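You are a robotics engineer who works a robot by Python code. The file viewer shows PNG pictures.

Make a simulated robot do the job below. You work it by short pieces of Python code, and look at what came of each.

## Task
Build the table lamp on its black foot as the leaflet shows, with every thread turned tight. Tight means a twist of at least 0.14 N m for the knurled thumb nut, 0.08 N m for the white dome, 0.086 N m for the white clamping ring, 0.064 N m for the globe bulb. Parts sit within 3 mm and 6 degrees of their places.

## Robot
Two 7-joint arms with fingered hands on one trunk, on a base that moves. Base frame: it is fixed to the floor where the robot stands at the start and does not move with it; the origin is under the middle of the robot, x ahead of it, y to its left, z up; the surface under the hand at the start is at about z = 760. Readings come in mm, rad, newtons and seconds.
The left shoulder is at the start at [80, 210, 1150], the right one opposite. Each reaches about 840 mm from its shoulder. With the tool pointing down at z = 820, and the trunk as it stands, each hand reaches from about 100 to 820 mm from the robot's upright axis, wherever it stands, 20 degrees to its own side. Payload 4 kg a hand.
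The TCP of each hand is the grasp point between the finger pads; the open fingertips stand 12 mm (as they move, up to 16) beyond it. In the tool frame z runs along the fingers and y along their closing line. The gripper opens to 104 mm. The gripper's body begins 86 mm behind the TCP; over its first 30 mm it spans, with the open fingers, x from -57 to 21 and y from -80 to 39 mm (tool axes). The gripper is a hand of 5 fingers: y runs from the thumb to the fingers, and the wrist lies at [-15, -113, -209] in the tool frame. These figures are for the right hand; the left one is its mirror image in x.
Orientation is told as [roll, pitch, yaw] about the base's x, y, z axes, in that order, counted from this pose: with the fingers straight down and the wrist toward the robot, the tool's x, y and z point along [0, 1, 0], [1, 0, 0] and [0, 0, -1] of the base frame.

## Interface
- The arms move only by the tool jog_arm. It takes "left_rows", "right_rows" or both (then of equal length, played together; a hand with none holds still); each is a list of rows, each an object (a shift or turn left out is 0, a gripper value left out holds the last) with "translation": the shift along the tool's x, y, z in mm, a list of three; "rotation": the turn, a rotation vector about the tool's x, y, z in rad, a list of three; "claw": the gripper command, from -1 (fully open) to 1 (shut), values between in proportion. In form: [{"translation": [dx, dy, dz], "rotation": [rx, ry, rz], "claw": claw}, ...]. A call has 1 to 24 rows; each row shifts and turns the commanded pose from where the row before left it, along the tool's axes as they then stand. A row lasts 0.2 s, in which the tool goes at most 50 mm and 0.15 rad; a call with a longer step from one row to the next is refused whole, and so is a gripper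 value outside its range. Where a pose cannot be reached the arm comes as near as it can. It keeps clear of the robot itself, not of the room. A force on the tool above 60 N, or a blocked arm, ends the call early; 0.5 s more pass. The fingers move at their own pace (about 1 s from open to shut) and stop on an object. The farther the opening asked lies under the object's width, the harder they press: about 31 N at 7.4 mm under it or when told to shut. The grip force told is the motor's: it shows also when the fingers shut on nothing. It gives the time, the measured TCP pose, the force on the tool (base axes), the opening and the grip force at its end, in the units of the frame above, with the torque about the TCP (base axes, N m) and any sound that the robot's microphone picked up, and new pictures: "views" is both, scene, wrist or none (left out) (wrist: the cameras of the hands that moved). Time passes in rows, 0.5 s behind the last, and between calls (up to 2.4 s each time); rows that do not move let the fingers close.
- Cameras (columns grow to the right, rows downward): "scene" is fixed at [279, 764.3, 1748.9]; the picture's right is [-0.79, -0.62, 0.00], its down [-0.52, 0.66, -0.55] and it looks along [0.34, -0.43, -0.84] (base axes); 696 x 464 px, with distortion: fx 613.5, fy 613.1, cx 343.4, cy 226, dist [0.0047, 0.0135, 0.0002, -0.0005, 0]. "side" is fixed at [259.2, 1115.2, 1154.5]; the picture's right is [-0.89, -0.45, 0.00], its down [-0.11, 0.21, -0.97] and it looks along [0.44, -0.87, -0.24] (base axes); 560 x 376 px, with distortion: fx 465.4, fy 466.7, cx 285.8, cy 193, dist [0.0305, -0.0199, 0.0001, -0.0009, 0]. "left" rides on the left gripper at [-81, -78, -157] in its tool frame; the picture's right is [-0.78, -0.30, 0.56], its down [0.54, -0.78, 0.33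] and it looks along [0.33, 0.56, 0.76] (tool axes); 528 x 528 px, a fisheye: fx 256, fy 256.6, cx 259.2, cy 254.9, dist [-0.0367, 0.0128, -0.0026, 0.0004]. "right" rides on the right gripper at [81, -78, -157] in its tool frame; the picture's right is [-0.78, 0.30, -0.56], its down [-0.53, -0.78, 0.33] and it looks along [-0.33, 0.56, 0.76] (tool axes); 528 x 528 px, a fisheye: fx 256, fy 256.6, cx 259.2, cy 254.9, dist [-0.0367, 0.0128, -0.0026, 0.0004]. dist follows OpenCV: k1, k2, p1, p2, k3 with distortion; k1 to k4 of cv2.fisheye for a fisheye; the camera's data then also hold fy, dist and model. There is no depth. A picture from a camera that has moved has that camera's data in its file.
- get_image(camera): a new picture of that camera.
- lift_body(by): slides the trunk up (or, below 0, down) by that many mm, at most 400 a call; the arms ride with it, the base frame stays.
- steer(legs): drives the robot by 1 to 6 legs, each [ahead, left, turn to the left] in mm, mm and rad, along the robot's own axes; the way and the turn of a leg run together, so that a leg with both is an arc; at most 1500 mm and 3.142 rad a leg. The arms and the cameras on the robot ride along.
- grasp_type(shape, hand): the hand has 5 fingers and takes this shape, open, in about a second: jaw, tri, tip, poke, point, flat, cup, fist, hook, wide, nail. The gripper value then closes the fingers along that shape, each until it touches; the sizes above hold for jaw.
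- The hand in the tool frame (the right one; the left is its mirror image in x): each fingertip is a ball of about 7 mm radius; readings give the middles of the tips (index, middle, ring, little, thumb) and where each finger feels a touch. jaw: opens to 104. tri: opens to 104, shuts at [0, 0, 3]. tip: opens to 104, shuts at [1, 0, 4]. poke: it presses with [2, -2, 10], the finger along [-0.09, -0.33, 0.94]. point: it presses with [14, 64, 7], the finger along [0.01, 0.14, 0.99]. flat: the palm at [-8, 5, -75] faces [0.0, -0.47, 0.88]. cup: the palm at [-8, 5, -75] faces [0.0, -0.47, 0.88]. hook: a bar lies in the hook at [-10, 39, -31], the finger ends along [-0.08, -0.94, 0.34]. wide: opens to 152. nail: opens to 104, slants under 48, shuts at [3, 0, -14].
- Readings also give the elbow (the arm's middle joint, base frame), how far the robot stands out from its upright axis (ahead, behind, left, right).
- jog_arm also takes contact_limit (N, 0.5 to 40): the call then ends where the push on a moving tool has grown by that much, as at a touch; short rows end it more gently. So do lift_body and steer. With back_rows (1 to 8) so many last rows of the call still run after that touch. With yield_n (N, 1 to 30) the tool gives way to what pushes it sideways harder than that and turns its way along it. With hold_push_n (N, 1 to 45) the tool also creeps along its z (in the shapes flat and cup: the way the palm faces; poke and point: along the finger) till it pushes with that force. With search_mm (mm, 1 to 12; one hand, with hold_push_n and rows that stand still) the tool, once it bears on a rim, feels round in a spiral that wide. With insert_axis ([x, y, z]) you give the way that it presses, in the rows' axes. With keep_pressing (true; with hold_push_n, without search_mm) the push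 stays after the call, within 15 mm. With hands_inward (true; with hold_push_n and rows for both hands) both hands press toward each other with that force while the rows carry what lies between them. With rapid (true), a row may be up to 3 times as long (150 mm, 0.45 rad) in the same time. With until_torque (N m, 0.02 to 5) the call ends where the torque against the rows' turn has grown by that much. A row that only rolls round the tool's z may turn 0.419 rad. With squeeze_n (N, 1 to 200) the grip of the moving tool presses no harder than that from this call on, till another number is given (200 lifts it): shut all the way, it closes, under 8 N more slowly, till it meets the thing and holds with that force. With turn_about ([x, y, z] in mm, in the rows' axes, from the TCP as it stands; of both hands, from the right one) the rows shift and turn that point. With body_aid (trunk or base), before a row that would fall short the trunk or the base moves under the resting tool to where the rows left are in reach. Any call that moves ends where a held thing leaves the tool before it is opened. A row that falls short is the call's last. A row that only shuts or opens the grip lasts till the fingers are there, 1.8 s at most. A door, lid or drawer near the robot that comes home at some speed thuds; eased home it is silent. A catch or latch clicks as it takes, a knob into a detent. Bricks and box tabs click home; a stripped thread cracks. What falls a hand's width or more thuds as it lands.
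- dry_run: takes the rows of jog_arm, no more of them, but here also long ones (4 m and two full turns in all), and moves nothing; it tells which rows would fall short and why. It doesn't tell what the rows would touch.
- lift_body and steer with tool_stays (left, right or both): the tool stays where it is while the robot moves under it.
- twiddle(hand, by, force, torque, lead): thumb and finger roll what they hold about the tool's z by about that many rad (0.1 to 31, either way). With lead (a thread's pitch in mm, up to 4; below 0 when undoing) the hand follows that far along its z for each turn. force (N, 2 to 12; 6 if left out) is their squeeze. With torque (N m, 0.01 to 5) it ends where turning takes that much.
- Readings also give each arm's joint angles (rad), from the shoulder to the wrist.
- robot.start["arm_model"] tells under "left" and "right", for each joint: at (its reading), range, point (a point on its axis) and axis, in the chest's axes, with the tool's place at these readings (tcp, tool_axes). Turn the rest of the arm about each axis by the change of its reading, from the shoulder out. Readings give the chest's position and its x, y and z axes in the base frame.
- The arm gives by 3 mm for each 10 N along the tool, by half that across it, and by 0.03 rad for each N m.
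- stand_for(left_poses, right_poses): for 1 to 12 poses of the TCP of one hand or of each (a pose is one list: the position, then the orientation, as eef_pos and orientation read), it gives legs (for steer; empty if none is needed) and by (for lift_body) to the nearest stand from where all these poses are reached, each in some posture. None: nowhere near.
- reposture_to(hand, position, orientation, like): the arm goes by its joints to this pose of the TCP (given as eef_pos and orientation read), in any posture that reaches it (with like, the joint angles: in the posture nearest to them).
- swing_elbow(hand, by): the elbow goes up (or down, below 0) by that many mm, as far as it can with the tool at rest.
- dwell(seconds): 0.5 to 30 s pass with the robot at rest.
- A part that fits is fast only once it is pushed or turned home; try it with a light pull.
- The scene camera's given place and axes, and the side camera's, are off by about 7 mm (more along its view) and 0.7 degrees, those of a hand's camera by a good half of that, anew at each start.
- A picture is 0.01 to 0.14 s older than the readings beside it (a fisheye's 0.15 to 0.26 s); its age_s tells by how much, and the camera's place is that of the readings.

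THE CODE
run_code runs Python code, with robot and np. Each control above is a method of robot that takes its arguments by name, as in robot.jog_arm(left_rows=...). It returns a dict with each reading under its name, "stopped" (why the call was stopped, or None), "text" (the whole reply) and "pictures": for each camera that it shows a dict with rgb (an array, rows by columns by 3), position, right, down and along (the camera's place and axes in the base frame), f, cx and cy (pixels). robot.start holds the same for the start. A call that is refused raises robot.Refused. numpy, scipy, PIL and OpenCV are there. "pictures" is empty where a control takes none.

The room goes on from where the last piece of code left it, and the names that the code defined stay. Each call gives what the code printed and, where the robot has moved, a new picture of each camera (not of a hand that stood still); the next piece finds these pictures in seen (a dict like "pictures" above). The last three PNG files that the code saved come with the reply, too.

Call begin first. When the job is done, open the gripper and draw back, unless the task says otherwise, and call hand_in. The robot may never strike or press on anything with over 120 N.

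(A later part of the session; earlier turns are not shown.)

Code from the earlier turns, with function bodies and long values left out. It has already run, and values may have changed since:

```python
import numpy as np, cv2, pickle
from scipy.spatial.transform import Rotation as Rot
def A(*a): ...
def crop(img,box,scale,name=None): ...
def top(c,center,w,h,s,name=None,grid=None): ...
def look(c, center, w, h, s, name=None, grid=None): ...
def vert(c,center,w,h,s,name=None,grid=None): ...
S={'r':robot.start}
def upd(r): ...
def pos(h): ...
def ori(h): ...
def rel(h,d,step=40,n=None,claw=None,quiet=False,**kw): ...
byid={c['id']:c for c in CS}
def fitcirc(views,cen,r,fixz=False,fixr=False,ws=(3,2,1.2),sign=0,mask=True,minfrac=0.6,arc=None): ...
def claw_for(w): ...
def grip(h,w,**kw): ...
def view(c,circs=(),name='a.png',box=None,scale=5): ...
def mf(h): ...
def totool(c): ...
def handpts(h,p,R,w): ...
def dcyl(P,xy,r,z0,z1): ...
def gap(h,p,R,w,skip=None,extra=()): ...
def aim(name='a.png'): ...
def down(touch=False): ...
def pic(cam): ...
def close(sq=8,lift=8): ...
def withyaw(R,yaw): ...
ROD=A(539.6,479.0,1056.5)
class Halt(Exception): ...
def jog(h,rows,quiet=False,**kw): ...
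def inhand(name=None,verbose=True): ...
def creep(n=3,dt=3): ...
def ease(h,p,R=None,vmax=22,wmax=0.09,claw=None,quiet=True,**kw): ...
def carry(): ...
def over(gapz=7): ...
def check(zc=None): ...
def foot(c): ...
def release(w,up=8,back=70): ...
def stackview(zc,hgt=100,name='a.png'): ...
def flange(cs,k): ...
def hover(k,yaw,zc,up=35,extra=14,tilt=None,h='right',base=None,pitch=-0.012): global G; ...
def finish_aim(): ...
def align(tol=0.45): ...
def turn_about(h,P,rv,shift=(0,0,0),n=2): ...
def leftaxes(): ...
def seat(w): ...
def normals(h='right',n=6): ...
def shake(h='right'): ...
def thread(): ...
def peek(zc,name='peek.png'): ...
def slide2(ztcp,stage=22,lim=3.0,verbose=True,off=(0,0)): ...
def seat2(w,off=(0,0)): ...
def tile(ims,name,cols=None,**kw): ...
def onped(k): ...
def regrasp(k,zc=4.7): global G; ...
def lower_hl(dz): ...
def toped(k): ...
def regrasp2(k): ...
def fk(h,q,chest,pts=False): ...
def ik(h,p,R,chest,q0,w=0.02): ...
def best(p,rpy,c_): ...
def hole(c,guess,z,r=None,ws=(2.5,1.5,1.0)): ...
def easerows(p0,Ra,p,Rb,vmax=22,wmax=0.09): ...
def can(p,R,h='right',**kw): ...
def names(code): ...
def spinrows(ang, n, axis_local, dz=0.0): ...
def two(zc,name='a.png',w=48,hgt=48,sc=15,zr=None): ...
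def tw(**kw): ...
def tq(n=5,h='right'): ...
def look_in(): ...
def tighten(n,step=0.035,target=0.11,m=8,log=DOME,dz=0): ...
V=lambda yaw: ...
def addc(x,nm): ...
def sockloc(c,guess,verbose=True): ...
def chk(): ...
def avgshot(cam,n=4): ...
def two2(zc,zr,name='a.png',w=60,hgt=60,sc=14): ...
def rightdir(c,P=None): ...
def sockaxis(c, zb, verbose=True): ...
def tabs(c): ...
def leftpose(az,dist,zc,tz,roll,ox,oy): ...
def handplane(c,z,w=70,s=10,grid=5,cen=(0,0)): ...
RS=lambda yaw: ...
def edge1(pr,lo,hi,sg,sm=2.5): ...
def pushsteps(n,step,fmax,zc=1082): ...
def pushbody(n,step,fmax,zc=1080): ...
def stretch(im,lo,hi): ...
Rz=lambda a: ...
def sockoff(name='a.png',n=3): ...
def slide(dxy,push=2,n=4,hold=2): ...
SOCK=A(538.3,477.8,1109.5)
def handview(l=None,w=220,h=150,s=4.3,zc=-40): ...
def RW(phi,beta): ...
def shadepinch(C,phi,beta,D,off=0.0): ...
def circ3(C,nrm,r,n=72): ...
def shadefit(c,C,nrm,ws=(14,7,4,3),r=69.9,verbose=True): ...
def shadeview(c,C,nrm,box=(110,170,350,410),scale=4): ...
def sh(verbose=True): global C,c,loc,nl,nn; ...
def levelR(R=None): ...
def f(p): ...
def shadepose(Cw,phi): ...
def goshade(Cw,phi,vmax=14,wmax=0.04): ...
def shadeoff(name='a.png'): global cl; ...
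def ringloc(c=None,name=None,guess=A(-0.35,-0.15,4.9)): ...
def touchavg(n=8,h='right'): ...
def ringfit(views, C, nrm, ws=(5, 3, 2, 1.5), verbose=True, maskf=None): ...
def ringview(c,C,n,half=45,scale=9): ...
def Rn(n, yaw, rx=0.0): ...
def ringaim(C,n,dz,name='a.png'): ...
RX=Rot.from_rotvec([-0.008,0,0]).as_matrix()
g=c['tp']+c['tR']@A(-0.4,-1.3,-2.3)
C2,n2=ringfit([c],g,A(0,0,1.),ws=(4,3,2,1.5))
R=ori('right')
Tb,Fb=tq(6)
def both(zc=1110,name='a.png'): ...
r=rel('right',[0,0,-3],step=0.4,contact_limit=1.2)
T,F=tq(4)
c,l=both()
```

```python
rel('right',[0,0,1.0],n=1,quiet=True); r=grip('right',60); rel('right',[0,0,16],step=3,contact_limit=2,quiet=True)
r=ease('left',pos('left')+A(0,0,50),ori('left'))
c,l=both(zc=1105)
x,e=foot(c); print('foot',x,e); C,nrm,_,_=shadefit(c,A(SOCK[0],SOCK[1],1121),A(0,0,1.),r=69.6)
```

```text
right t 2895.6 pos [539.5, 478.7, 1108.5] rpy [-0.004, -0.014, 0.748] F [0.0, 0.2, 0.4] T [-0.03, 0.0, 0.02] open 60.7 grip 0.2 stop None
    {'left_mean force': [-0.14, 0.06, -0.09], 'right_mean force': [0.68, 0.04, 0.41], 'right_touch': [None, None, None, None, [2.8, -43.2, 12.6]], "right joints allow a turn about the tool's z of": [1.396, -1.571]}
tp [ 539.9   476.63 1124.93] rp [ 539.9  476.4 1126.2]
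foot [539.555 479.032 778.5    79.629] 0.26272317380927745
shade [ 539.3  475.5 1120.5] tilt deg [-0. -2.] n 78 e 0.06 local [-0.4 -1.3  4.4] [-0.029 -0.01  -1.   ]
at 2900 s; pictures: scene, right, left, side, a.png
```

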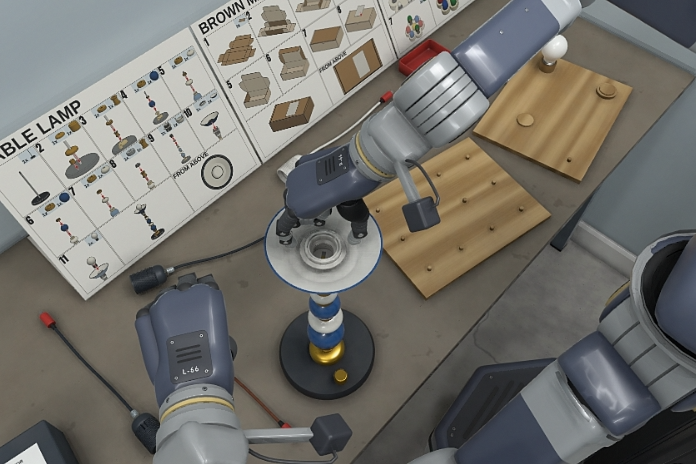

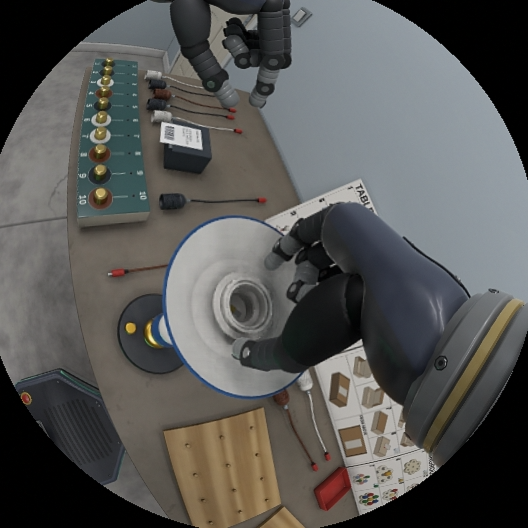

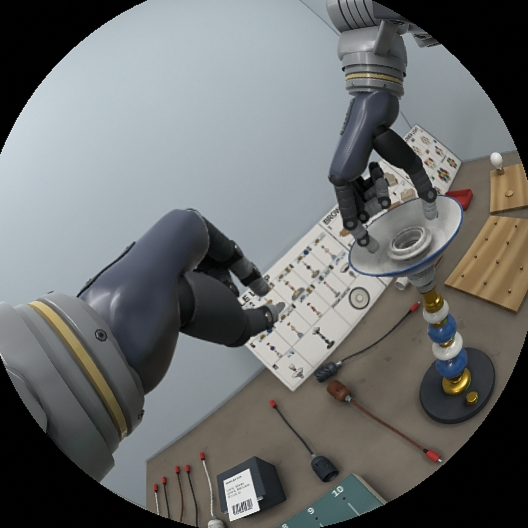

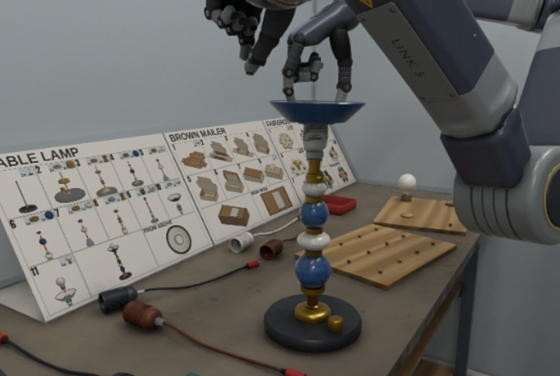

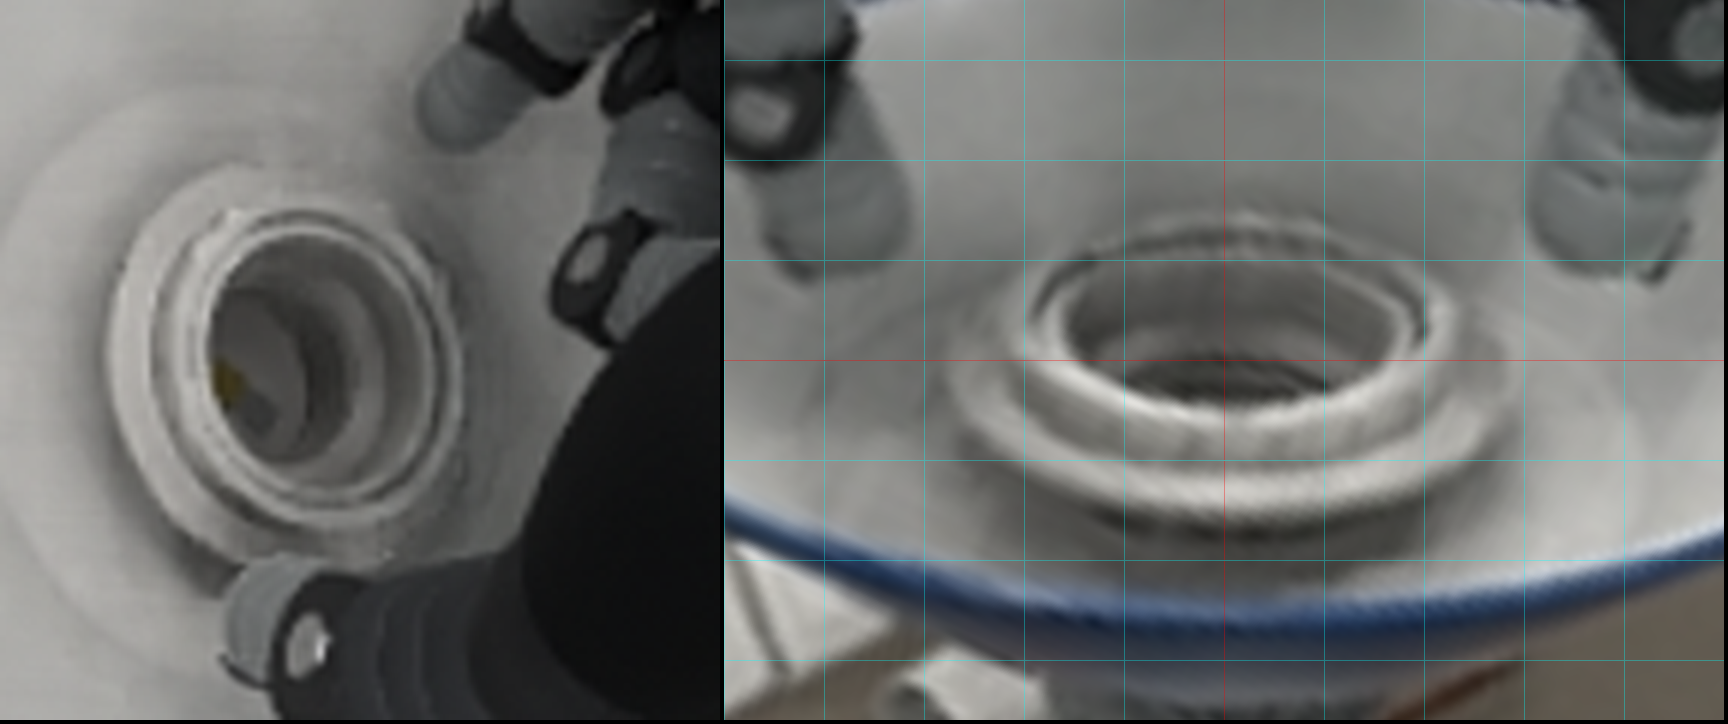

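```python
grip('right',85,quiet=True) if False else None
rel('right',[0,0,22],step=5,quiet=True); grip('right',95,quiet=True)
c=avgshot('right',5); l=avgshot('left',5)
def headfit(c,l,zs=1109.5):
    for nm,v in (('R',c),('L',l)):
        x,n,e=fitcirc([v],[SOCK[0],SOCK[1],zs],16.2,fixz=True,mask=False,ws=(2.0,1.2,0.8),minfrac=0.3); print(nm,'socket bore',None if x is None else x.round(2),round(e,2))
        try: shadefit(v,A(SOCK[0],SOCK[1],1121),A(0,0,1.),r=69.6)
        except Exception as ex: print(ex)
    x,n,e=fitcirc([c,l],[SOCK[0],SOCK[1],zs],16.2,mask=False,ws=(2.0,1.2,0.8),minfrac=0.3); print('both socket bore',x.round(2),n,round(e,2))
headfit(c,l); print(foot(c),foot(l))
tile([top(c,A(SOCK[0],SOCK[1],1109.5),110,110,8,grid=10),top(c,A(SOCK[0],SOCK[1],1094.5),110,110,8,grid=10)],'a.png')
```

```text
R socket bore [ 538.03  476.82 1109.5    16.47] 0.16
shade [ 538.1  475.5 1121. ] tilt deg [-0.1 -2.1] n 80 e 0.05 local [-0.6 -1.7 25.4] [-0.029 -0.011 -1.   ]
L socket bore [ 537.66  477.61 1109.5    16.48] 0.3
shade [ 539.3  475.1 1119.4] tilt deg [-0.4 -1.8] n 62 e 0.07 local [-136.9   24.1   95. ] [-0.027  0.65  -0.759]
both socket bore [ 538.46  476.81 1108.81   16.52] 2 0.2
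(array([538.735, 479.329, 778.5  ,  79.479]), np.float64(0.23184208646409843)) (array([538.157, 479.898, 778.5  ,  79.513]), np.float64(0.2717079741764934))
at 2903 s; pictures: scene, right, side, a.png
```

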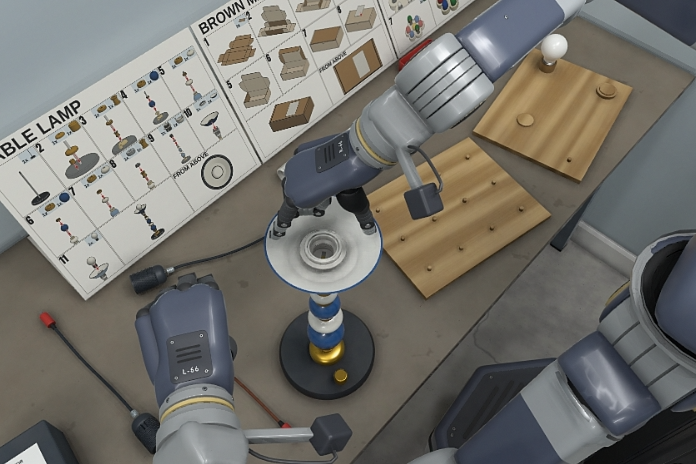

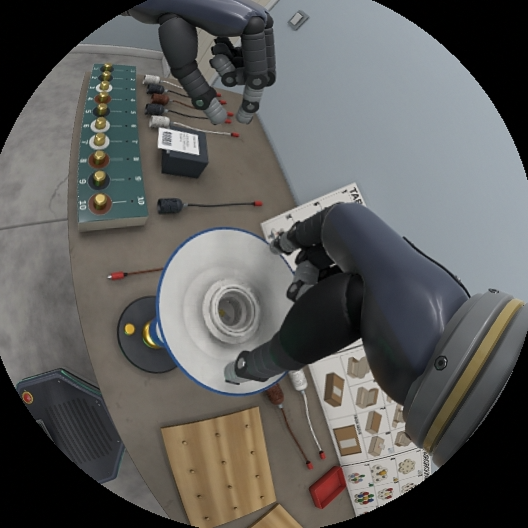

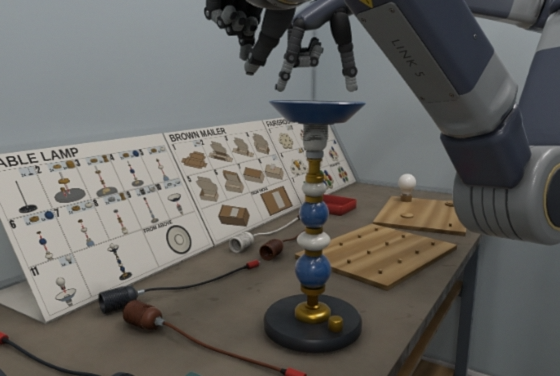

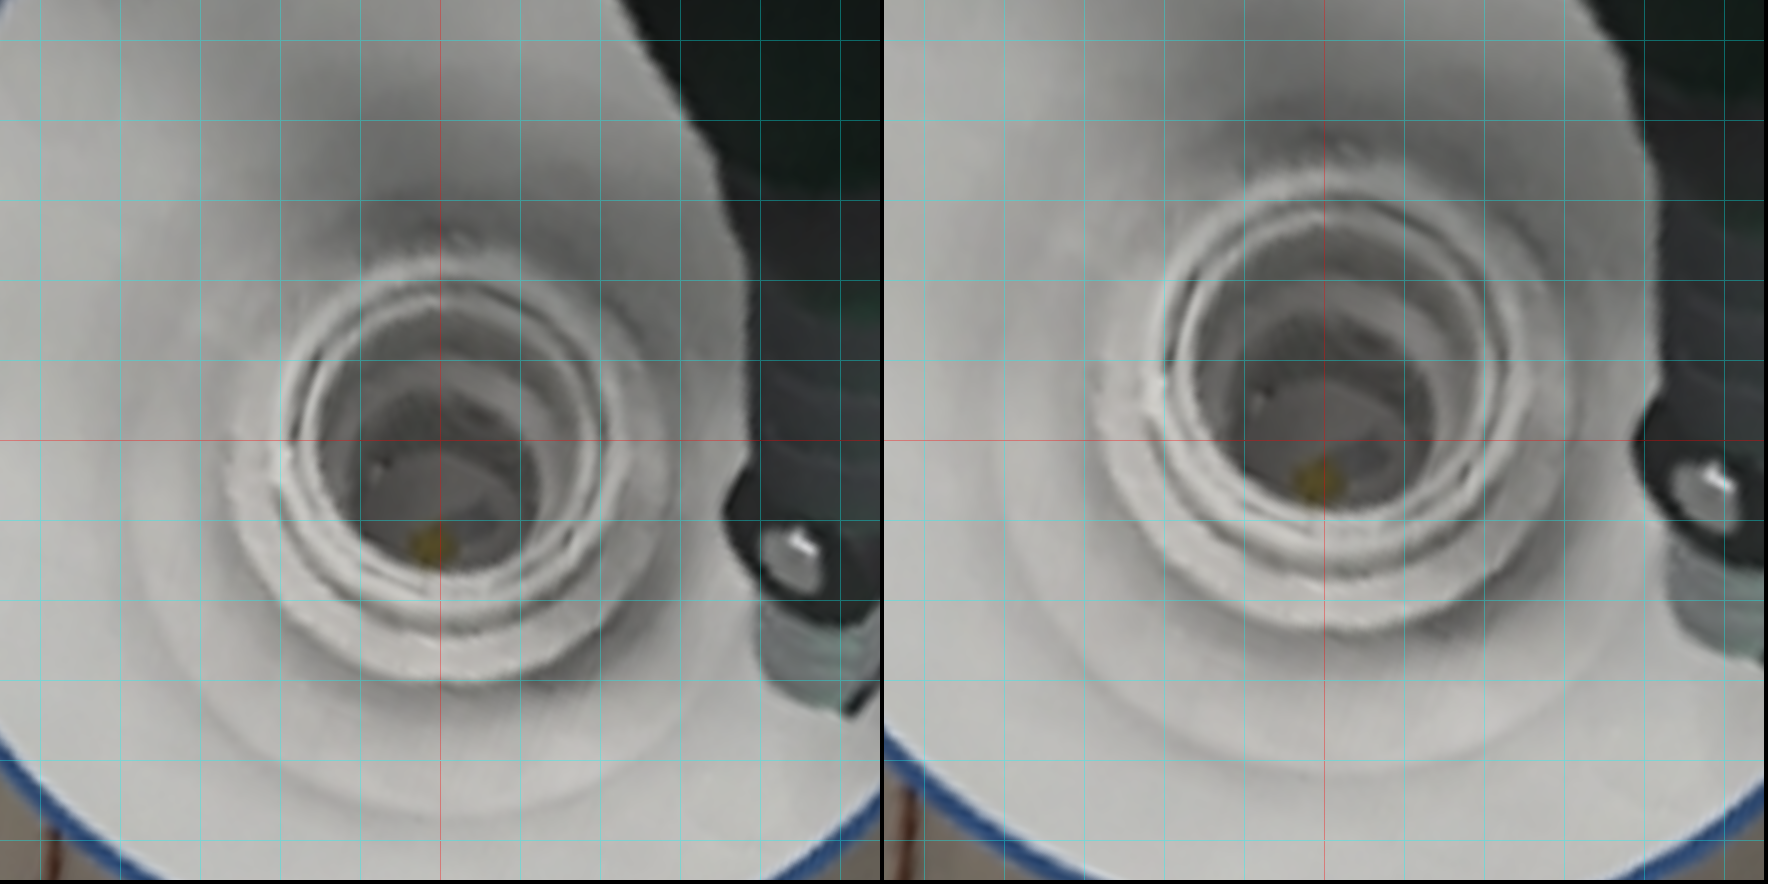

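```python
LP_hi=pos('left'); LR=ori('left')
r=ease('left',[558.5,630,990],LR); l=avgshot('left',6); print(l['position'])
a=vert(l,A(ROD[0],ROD[1],1065),80,100,9,grid=10)
ims=[a]
for k in sorted(byid)[-0:0]: pass
print(type(byid),len(byid), [k for k in list(byid)[-5:]])
try: ims.append(vert(G0,A(ROD[0],ROD[1],1065),80,100,9,grid=10))
except Exception as e: print(e)
tile(ims,'a.png')
```

```text
[ 378.244  665.605 1061.53 ]
<class 'dict'> 23 [8, 11, 12, 6, 7]
name 'G0' is not defined
at 2907 s; pictures: scene, left, side, a.png
```

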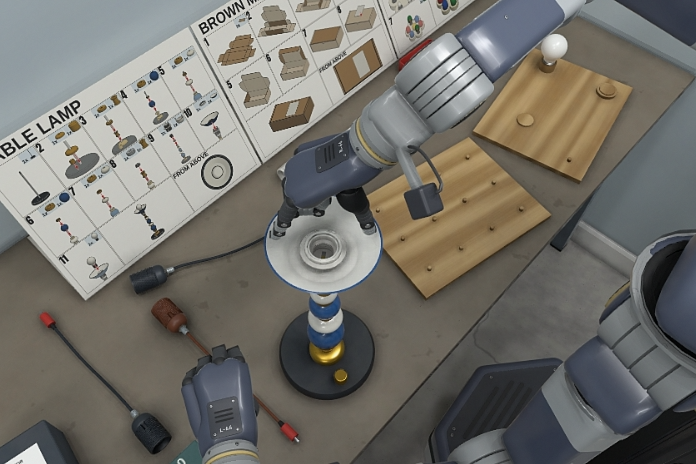

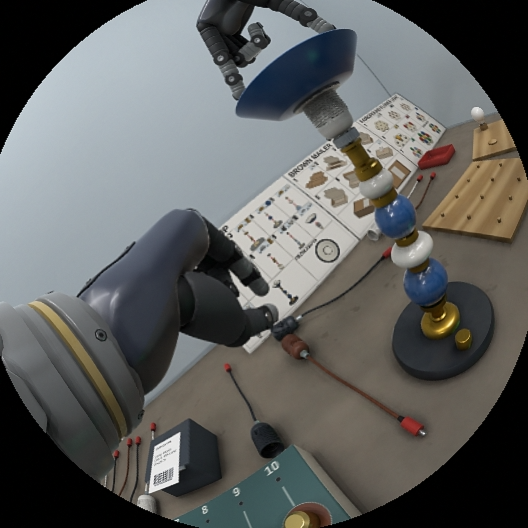

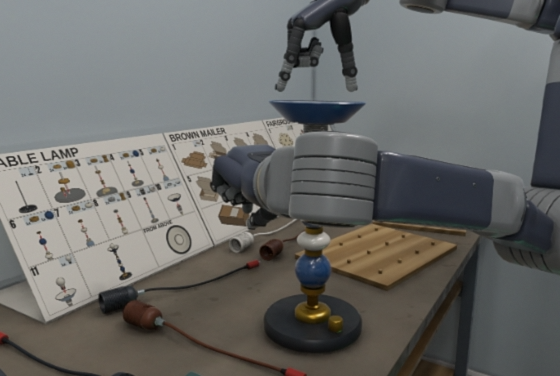

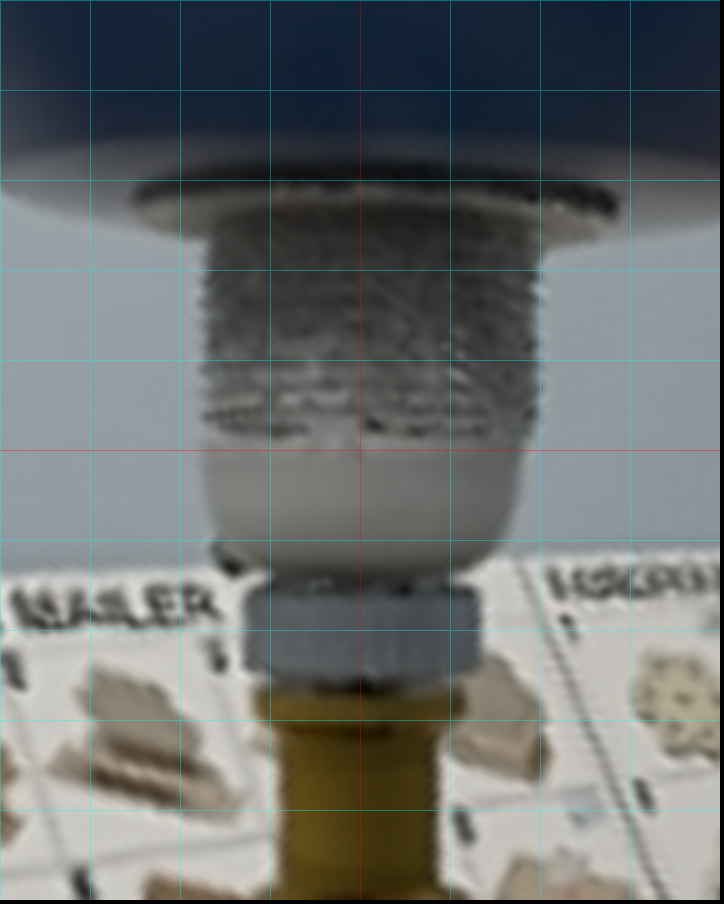

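```python
r=ease('left',LP_hi,LR)
RXc=Rot.from_rotvec([-0.004,0,0]).as_matrix()
r=ease('right',[538.5,477.2,1128],V(1.2)@RXc,claw=claw_for(48.5),vmax=12,wmax=0.07); print(r['right_elbow'],r['right_joint angles'],[ (k,v) for k,v in r.items() if 'allow' in k])
def sockaim(zs=1109.2,name='a.png',r0=16.45):
    c=avgshot('right',3); x,n,e=fitcirc([c],[SOCK[0],SOCK[1],zs],r0,fixz=True,mask=False,ws=(2.2,1.2,0.8),minfrac=0.3); f_,ef=foot(c)
    print('socket',x.round(2),round(e,2),'tp',c['tp'].round(2),'to go',(x[:2]-c['tp'][:2]).round(2),'foot',None if f_ is None else f_[:2].round(2),'tool z',c['tR'][:,2].round(3))
    view(c,[(x[:3],x[3])],name,box=(190,235,320,375),scale=6); return x[:2]-c['tp'][:2],c
d,c=sockaim()
```

```text
[480.0, 66.2, 1295.6] [-0.271, 1.672, -1.454, 1.114, 1.477, -1.073, 0.222] [("right joints allow a turn about the tool's z of", [1.571, -1.047])]
socket [ 539.43  477.34 1109.2    16.58] 0.15 tp [ 539.97  476.89 1129.12] to go [-0.54  0.45] foot [539.09 480.04] tool z [-0.003  0.014 -1.   ]
at 2913 s; pictures: scene, right, left, side, a.png
```

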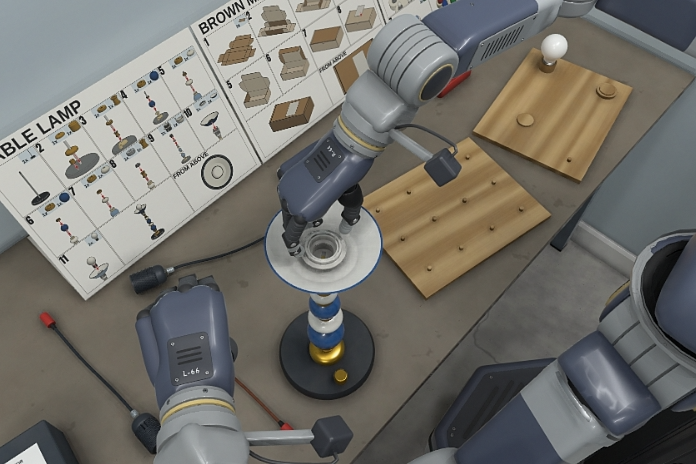

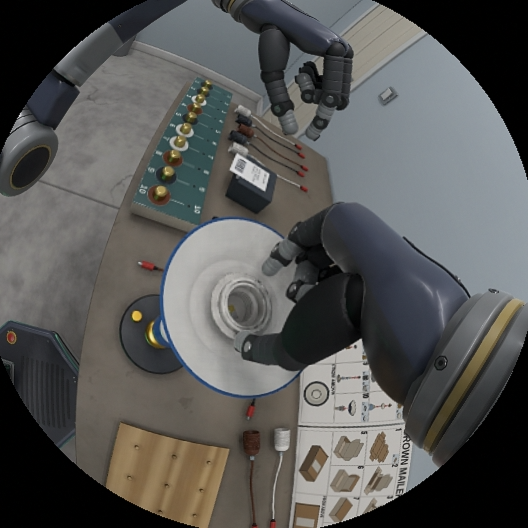

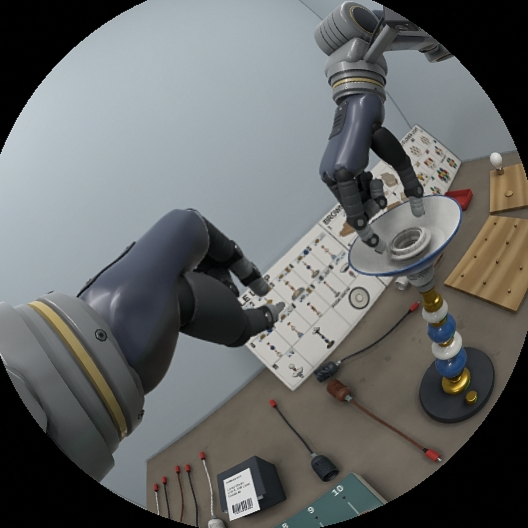

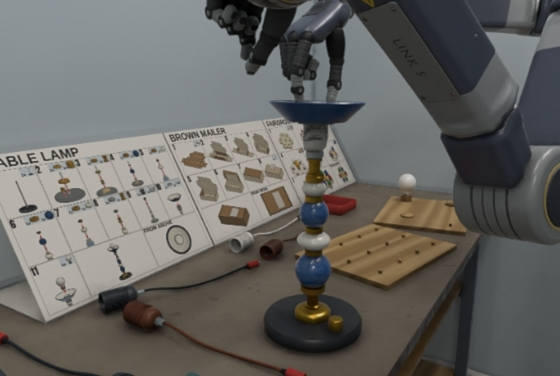

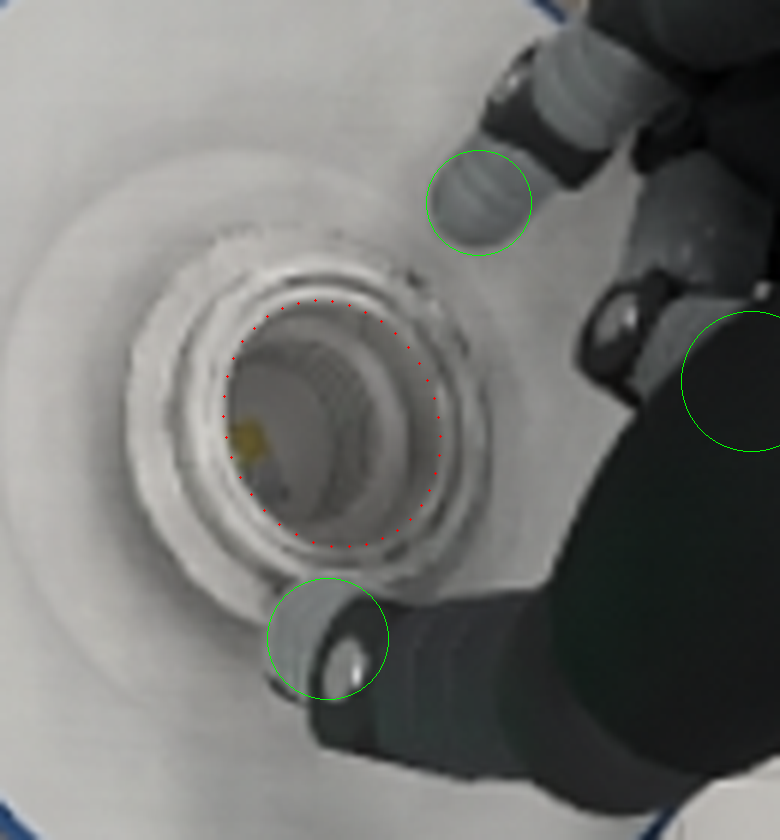

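```python
R=ori('right'); rel('right',A(d[0],d[1],-9)+R[:,1]*0.6,step=2,quiet=True); Tb,Fb=tq(8); print(Tb.round(3),Fb.round(2))
d,c=sockaim(); dd=A(d[0],d[1],0)+R[:,1]*0.6
if np.linalg.norm(dd)>0.7: rel('right',dd,n=1,quiet=True)
r=rel('right',[0,0,-8],step=0.5,contact_limit=1.2); T,F=tq(3); print((F-Fb).round(2)); touchavg(3)
d,c=sockaim()
```

```text
[0.008 0.015 0.007] [-0.16  0.08 -0.07]
socket [ 538.75  477.55 1109.2    16.56] 0.13 tp [ 539.62  478.82 1119.03] to go [-0.87 -1.27] foot [539.29 479.44] tool z [-0.002  0.012 -1.   ]
right t 2922.8 pos [537.4, 480.3, 1114.9] rpy [0.006, -0.011, 1.204] F [-0.2, 0.1, 0.8] T [-0.01, -0.02, 0.02] open 48.4 grip 0.0 stop stopped in row 13 (right hand): the force on the tool changed by as much as was asked; the commanded pose now lies on the row's line, as far along as the tool got
    {'right_touch': [[0.0, 26.9, 9.4], None, None, None, [0.3, -29.1, 10.5]], "right joints allow a turn about the tool's z of": [1.92, -1.047], 'stopped in row 13 (right hand)': "the force on the tool changed by as much as was asked; the commanded pose now lies on the row's line, as far along as the tool got"}
[ 0.51 -0.2   0.74]
touch [[0.35, 26.9, 8.55], [-0.1, -29.75, 9.95]] 2 open 48.47
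socket [ 539.62  477.07 1109.2    16.76] 0.13 tp [ 538.13  477.86 1115.23] to go [ 1.48 -0.79] foot [539.15 479.52] tool z [-0.002  0.014 -1.   ]
at 2926 s; pictures: scene, right, side, a.png
```

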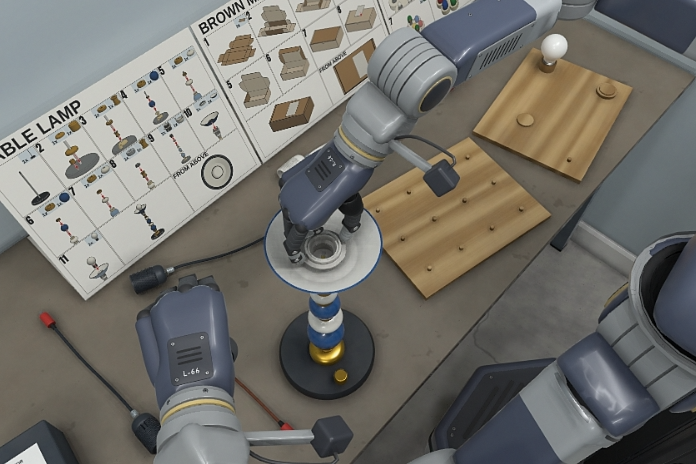

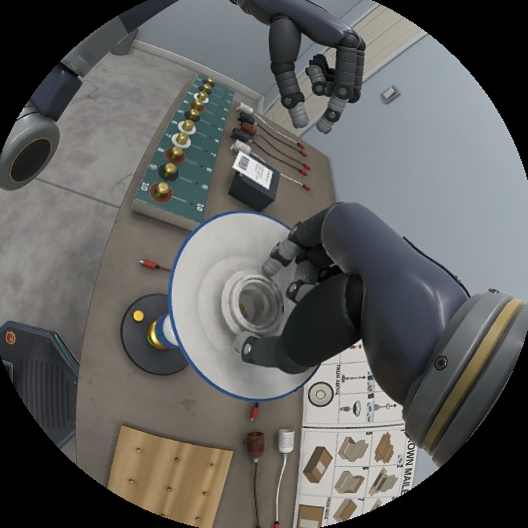

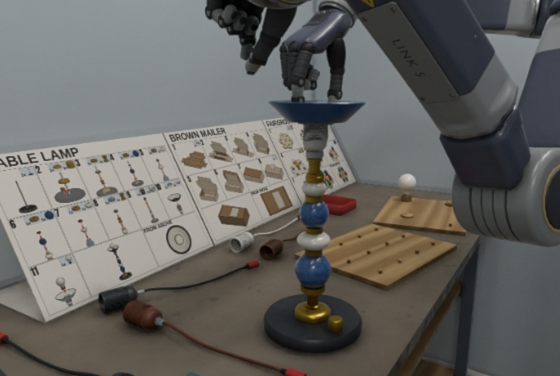

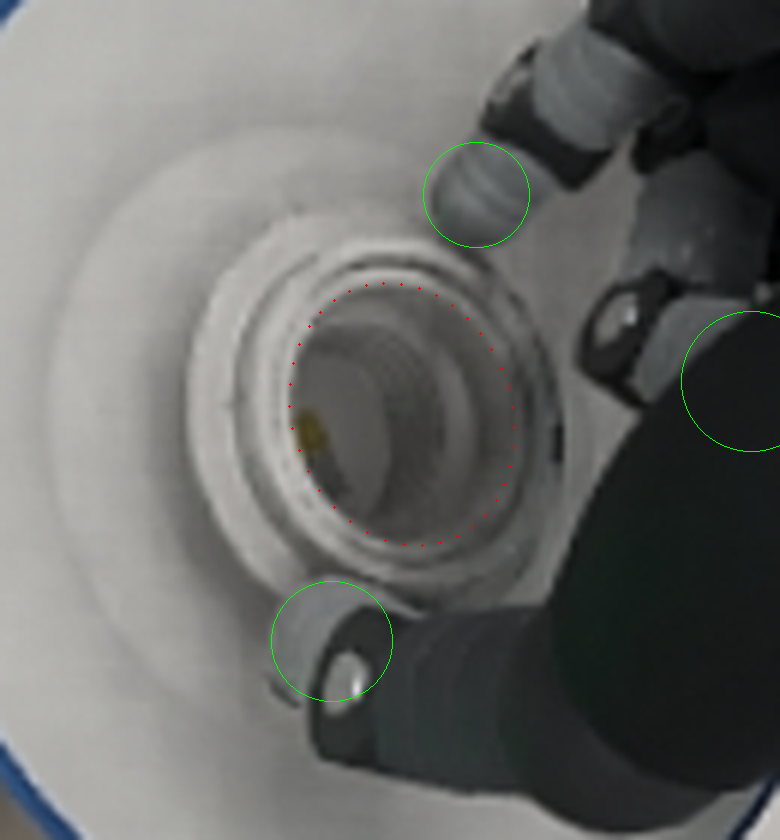

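```python
r=jog('right',[{'translation':(ori('right').T@A(0.9,0.3,0)).tolist()},{'claw':1},{}],squeeze_n=5,hold_push_n=2); T,F=tq(3); print('F',(F-Fb).round(2),'T',(T-Tb).round(3)); touchavg(3)
axl=A(-0.2,-0.8,0); z0=pos('right')[2]
for i in range(3):
    r=upd(robot.jog_arm(right_rows=spinrows(0.45,5,axl)+[{}]*2,hold_push_n=2)); T,F=tq(2)
    print(r['right_orientation'],pos('right'),'F',(F-Fb).round(1),'Tz',round((T-Tb)[2],3),'open',r['right_opening'],r.get('right_touch'),r['stopped'],r.get('heard'))
    if np.linalg.norm((F-Fb)[:2])>2.5 or r['stopped']: break
c,l=both(zc=1105)
```

```text
right t 2927.7 pos [538.6, 477.6, 1115.9] rpy [0.008, -0.009, 1.202] F [-0.3, -3.1, 1.8] T [-0.07, 0.01, 0.0] open 41.9 grip 5.2 stop None
    {'left_mean force': [-0.14, 0.14, -0.21], 'right_mean force': [-1.03, -1.8, 2.47], 'right_touch': [[0.2, 29.5, 9.8], None, None, None, [-0.9, -25.7, 8.3]], "right joints allow a turn about the tool's z of": [1.92, -1.047]}
F [-0.13 -2.15  3.54] T [-0.001 -0.008 -0.024]
touch [[0.23, 25.17, 7.27], [-0.17, -22.8, 5.77]] 3 open 40.6
[0.001, -0.008, 0.759] [ 539.   478.7 1115.7] F [-0.5 -2.2  2.4] Tz -0.002 open 40.1 [[-0.2, 22.8, 5.5], None, None, None, [1.3, -23.5, 6.0]] None None
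[0.001, -0.011, 0.303] [ 539.3  478.6 1115.9] F [-2.1 -0.9  2. ] Tz 0.018 open 40.5 [[0.3, 22.6, 5.9], None, None, None, [-0.2, -24.4, 6.1]] None None
[0.001, -0.009, -0.143] [ 539.1  478.6 1116.1] F [-2.1 -0.1  2.5] Tz -0.012 open 40.0 [[0.3, 22.9, 6.7], None, None, None, [1.3, -22.7, 6.7]] None None
tp [ 537.84  478.16 1115.55] rp [ 539.1  478.6 1116.2]
at 2940 s; pictures: scene, right, side, a.png
```

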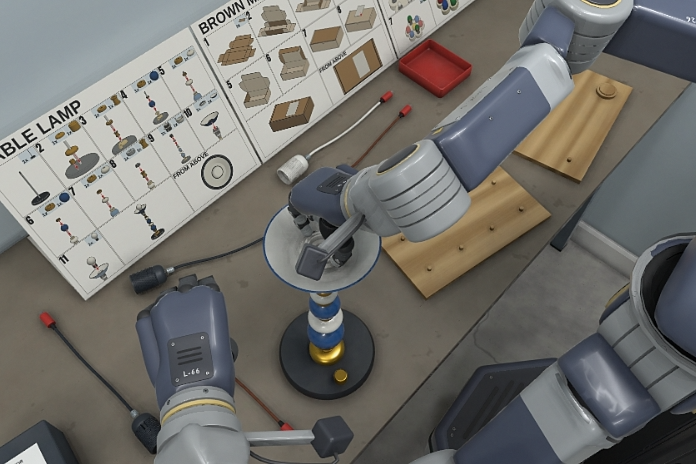

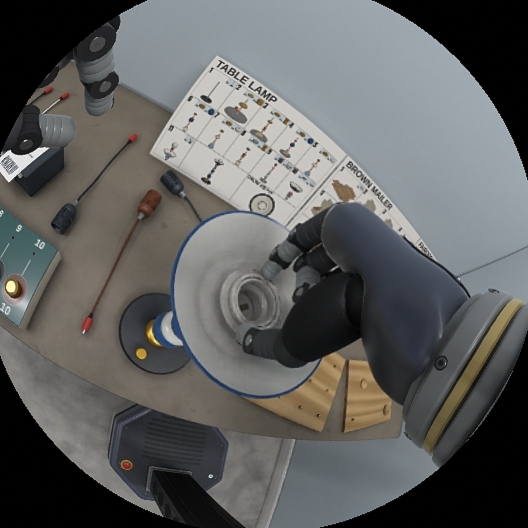

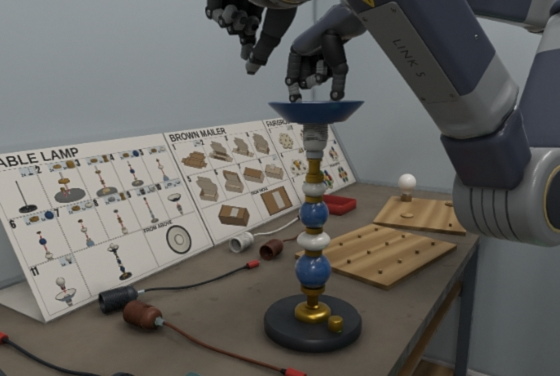

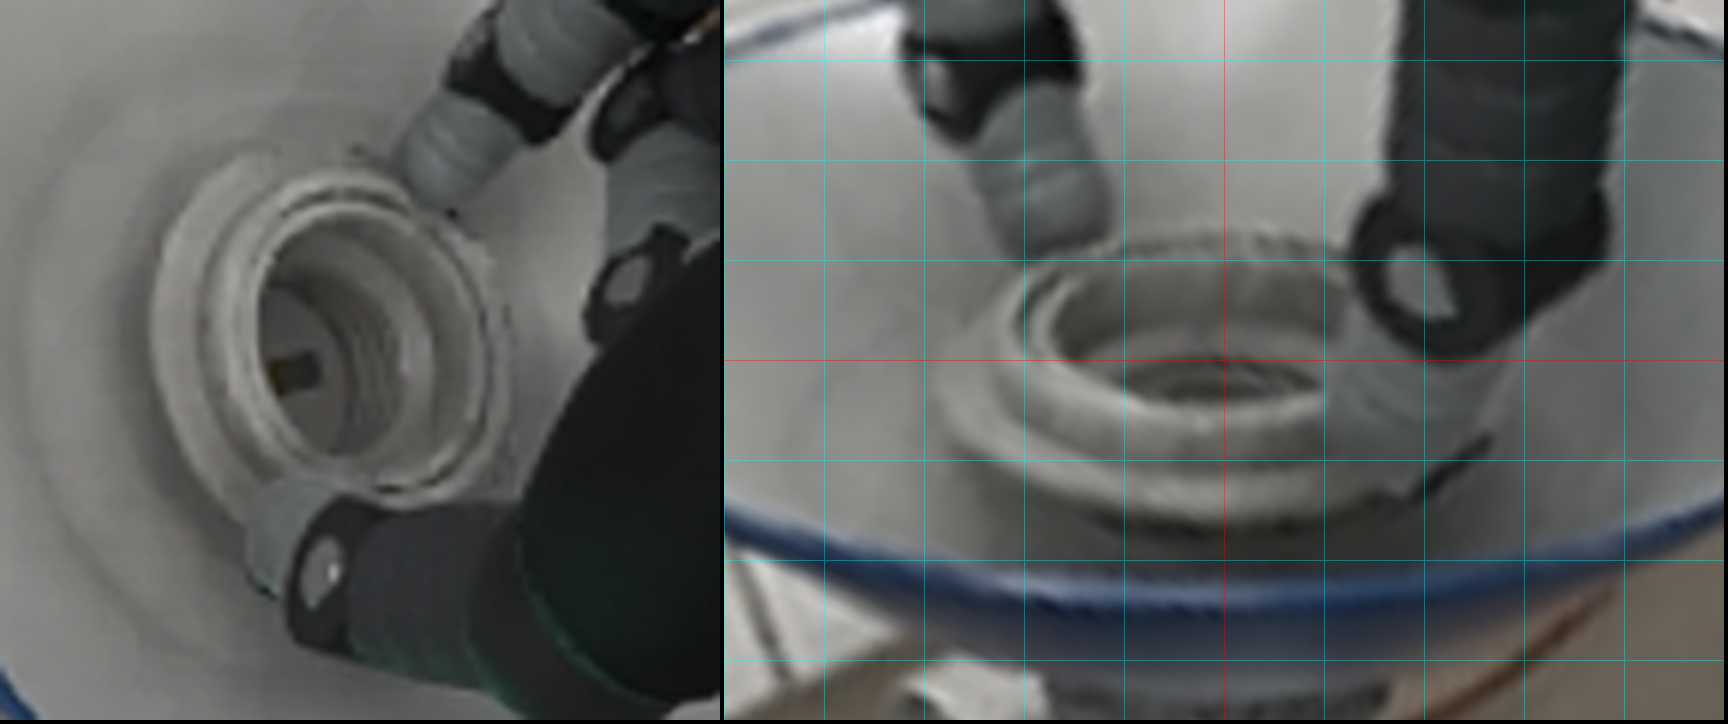

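```python
def reseat(yaw=None,up=3.0,w=48.5,lim=1.2,name='a.png',zs=1109.2):
    global Tb,Fb
    grip('right',w,quiet=True); rel('right',[0,0,up],step=1.5,quiet=True)
    if yaw is not None: ease('right',pos('right'),V(yaw)@RXc,wmax=0.1)
    Tb,Fb=tq(5); d,c=sockaim(zs,name); dd=A(d[0],d[1],0)+ori('right')[:,1]*0.2
    if np.linalg.norm(dd)>0.8: rel('right',dd*0.8,n=1,quiet=True)
    r=rel('right',[0,0,-up-5],step=0.5,contact_limit=lim,quiet=True); T,F=tq(3); print('seated',pos('right'),(F-Fb).round(2)); touchavg(3)
reseat(0.75,up=4)
d,c=sockaim(); print(shadefit(c,A(SOCK[0],SOCK[1],1121),A(0,0,1.),r=69.6)[0])
```

```text
socket [ 539.57  476.8  1109.2    16.65] 0.17 tp [ 538.83  477.54 1120.32] to go [ 0.74 -0.74] foot [539.08 480.07] tool z [ 0.009  0.009 -1.   ]
right t 2951.6 pos [539.7, 478.1, 1113.0] rpy [-0.001, -0.011, 0.748] F [-0.1, 0.0, 1.3] T [0.0, 0.01, -0.01] open 49.1 grip 0.2 stop stopped in row 14 (right hand): the force on the tool changed by as much as was asked; the commanded pose now lies on the row's line, as far along as the tool got
    {'right_touch': [[0.5, 27.3, 9.4], None, None, None, [-1.6, -28.8, 9.7]], "right joints allow a turn about the tool's z of": [1.396, -1.571], 'stopped in row 14 (right hand)': "the force on the tool changed by as much as was asked; the commanded pose now lies on the row's line, as far along as the tool got"}
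seated [ 539.6  478.1 1113.1] [ 0.04 -0.26  1.42]
touch [[-0.03, 27.73, 9.0], [0.37, -28.77, 8.9]] 3 open 48.57
socket [ 540.11  477.26 1109.2    17.18] 0.2 tp [ 539.65  477.35 1113.97] to go [ 0.46 -0.09] foot [538.43 480.01] tool z [ 0.009  0.007 -1.   ]
shade [ 539.4  476.5 1121.1] tilt deg [ 1.  -2.2] n 81 e 0.06 local [-0.5 -0.7 -7.1] [-0.041 -0.002 -0.999]
[ 539.378  476.468 1121.05 ]
at 2955 s; pictures: scene, right, side, a.png
```

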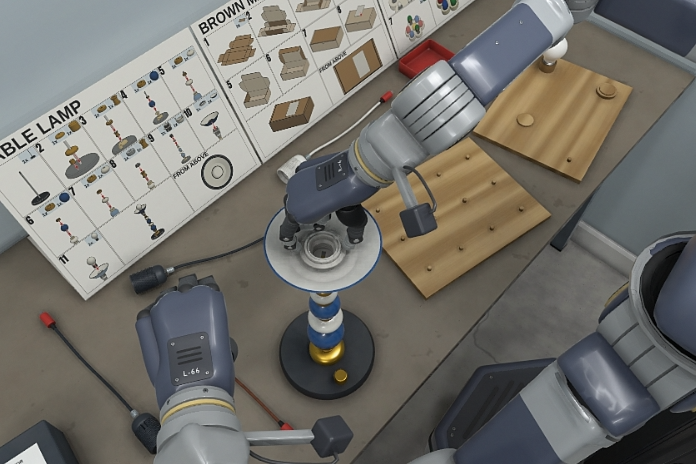

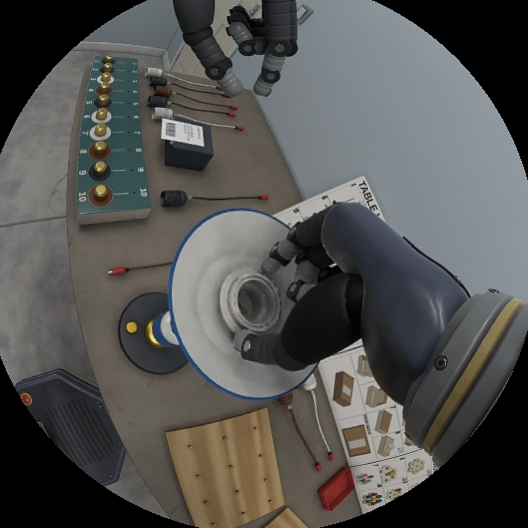

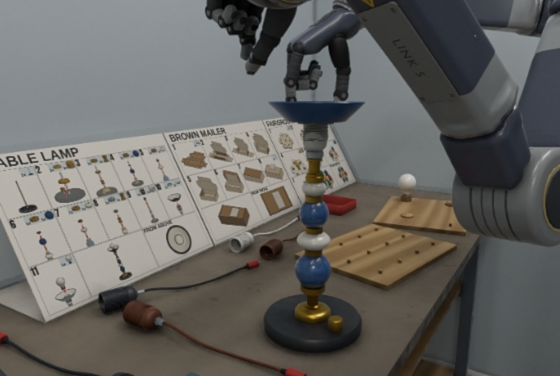

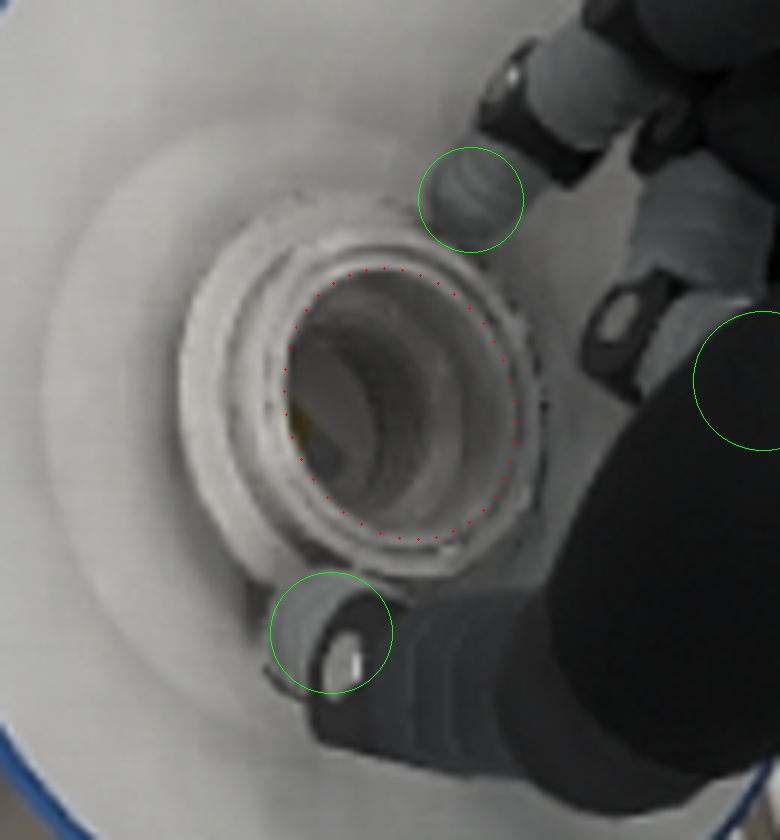

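```python
rel('right',[0,0,-0.5],n=1,quiet=True)
r=tw(by=2.0,force=4,lead=3.0,torque=0.05); T,F=tq(3); print((F-Fb).round(2),S['r'].get('right_touch'))
c,l=both(zc=1105)
```

```text
t 2968.3 [539.8, 477.6, 1113.1] [-0.001, -0.011, 0.748] open 39.8 T [0.01, 0.0, -0.01] | fingers rolled: 2.007 | strokes: 5 | stopped None 
[-0.29 -0.65  0.86] [None, None, None, None, [0.9, -28.6, 7.6]]
tp [ 540.36  477.01 1112.06] rp [ 541.2  477.9 1112.3]
at 2971 s; pictures: scene, right, side, a.png
```

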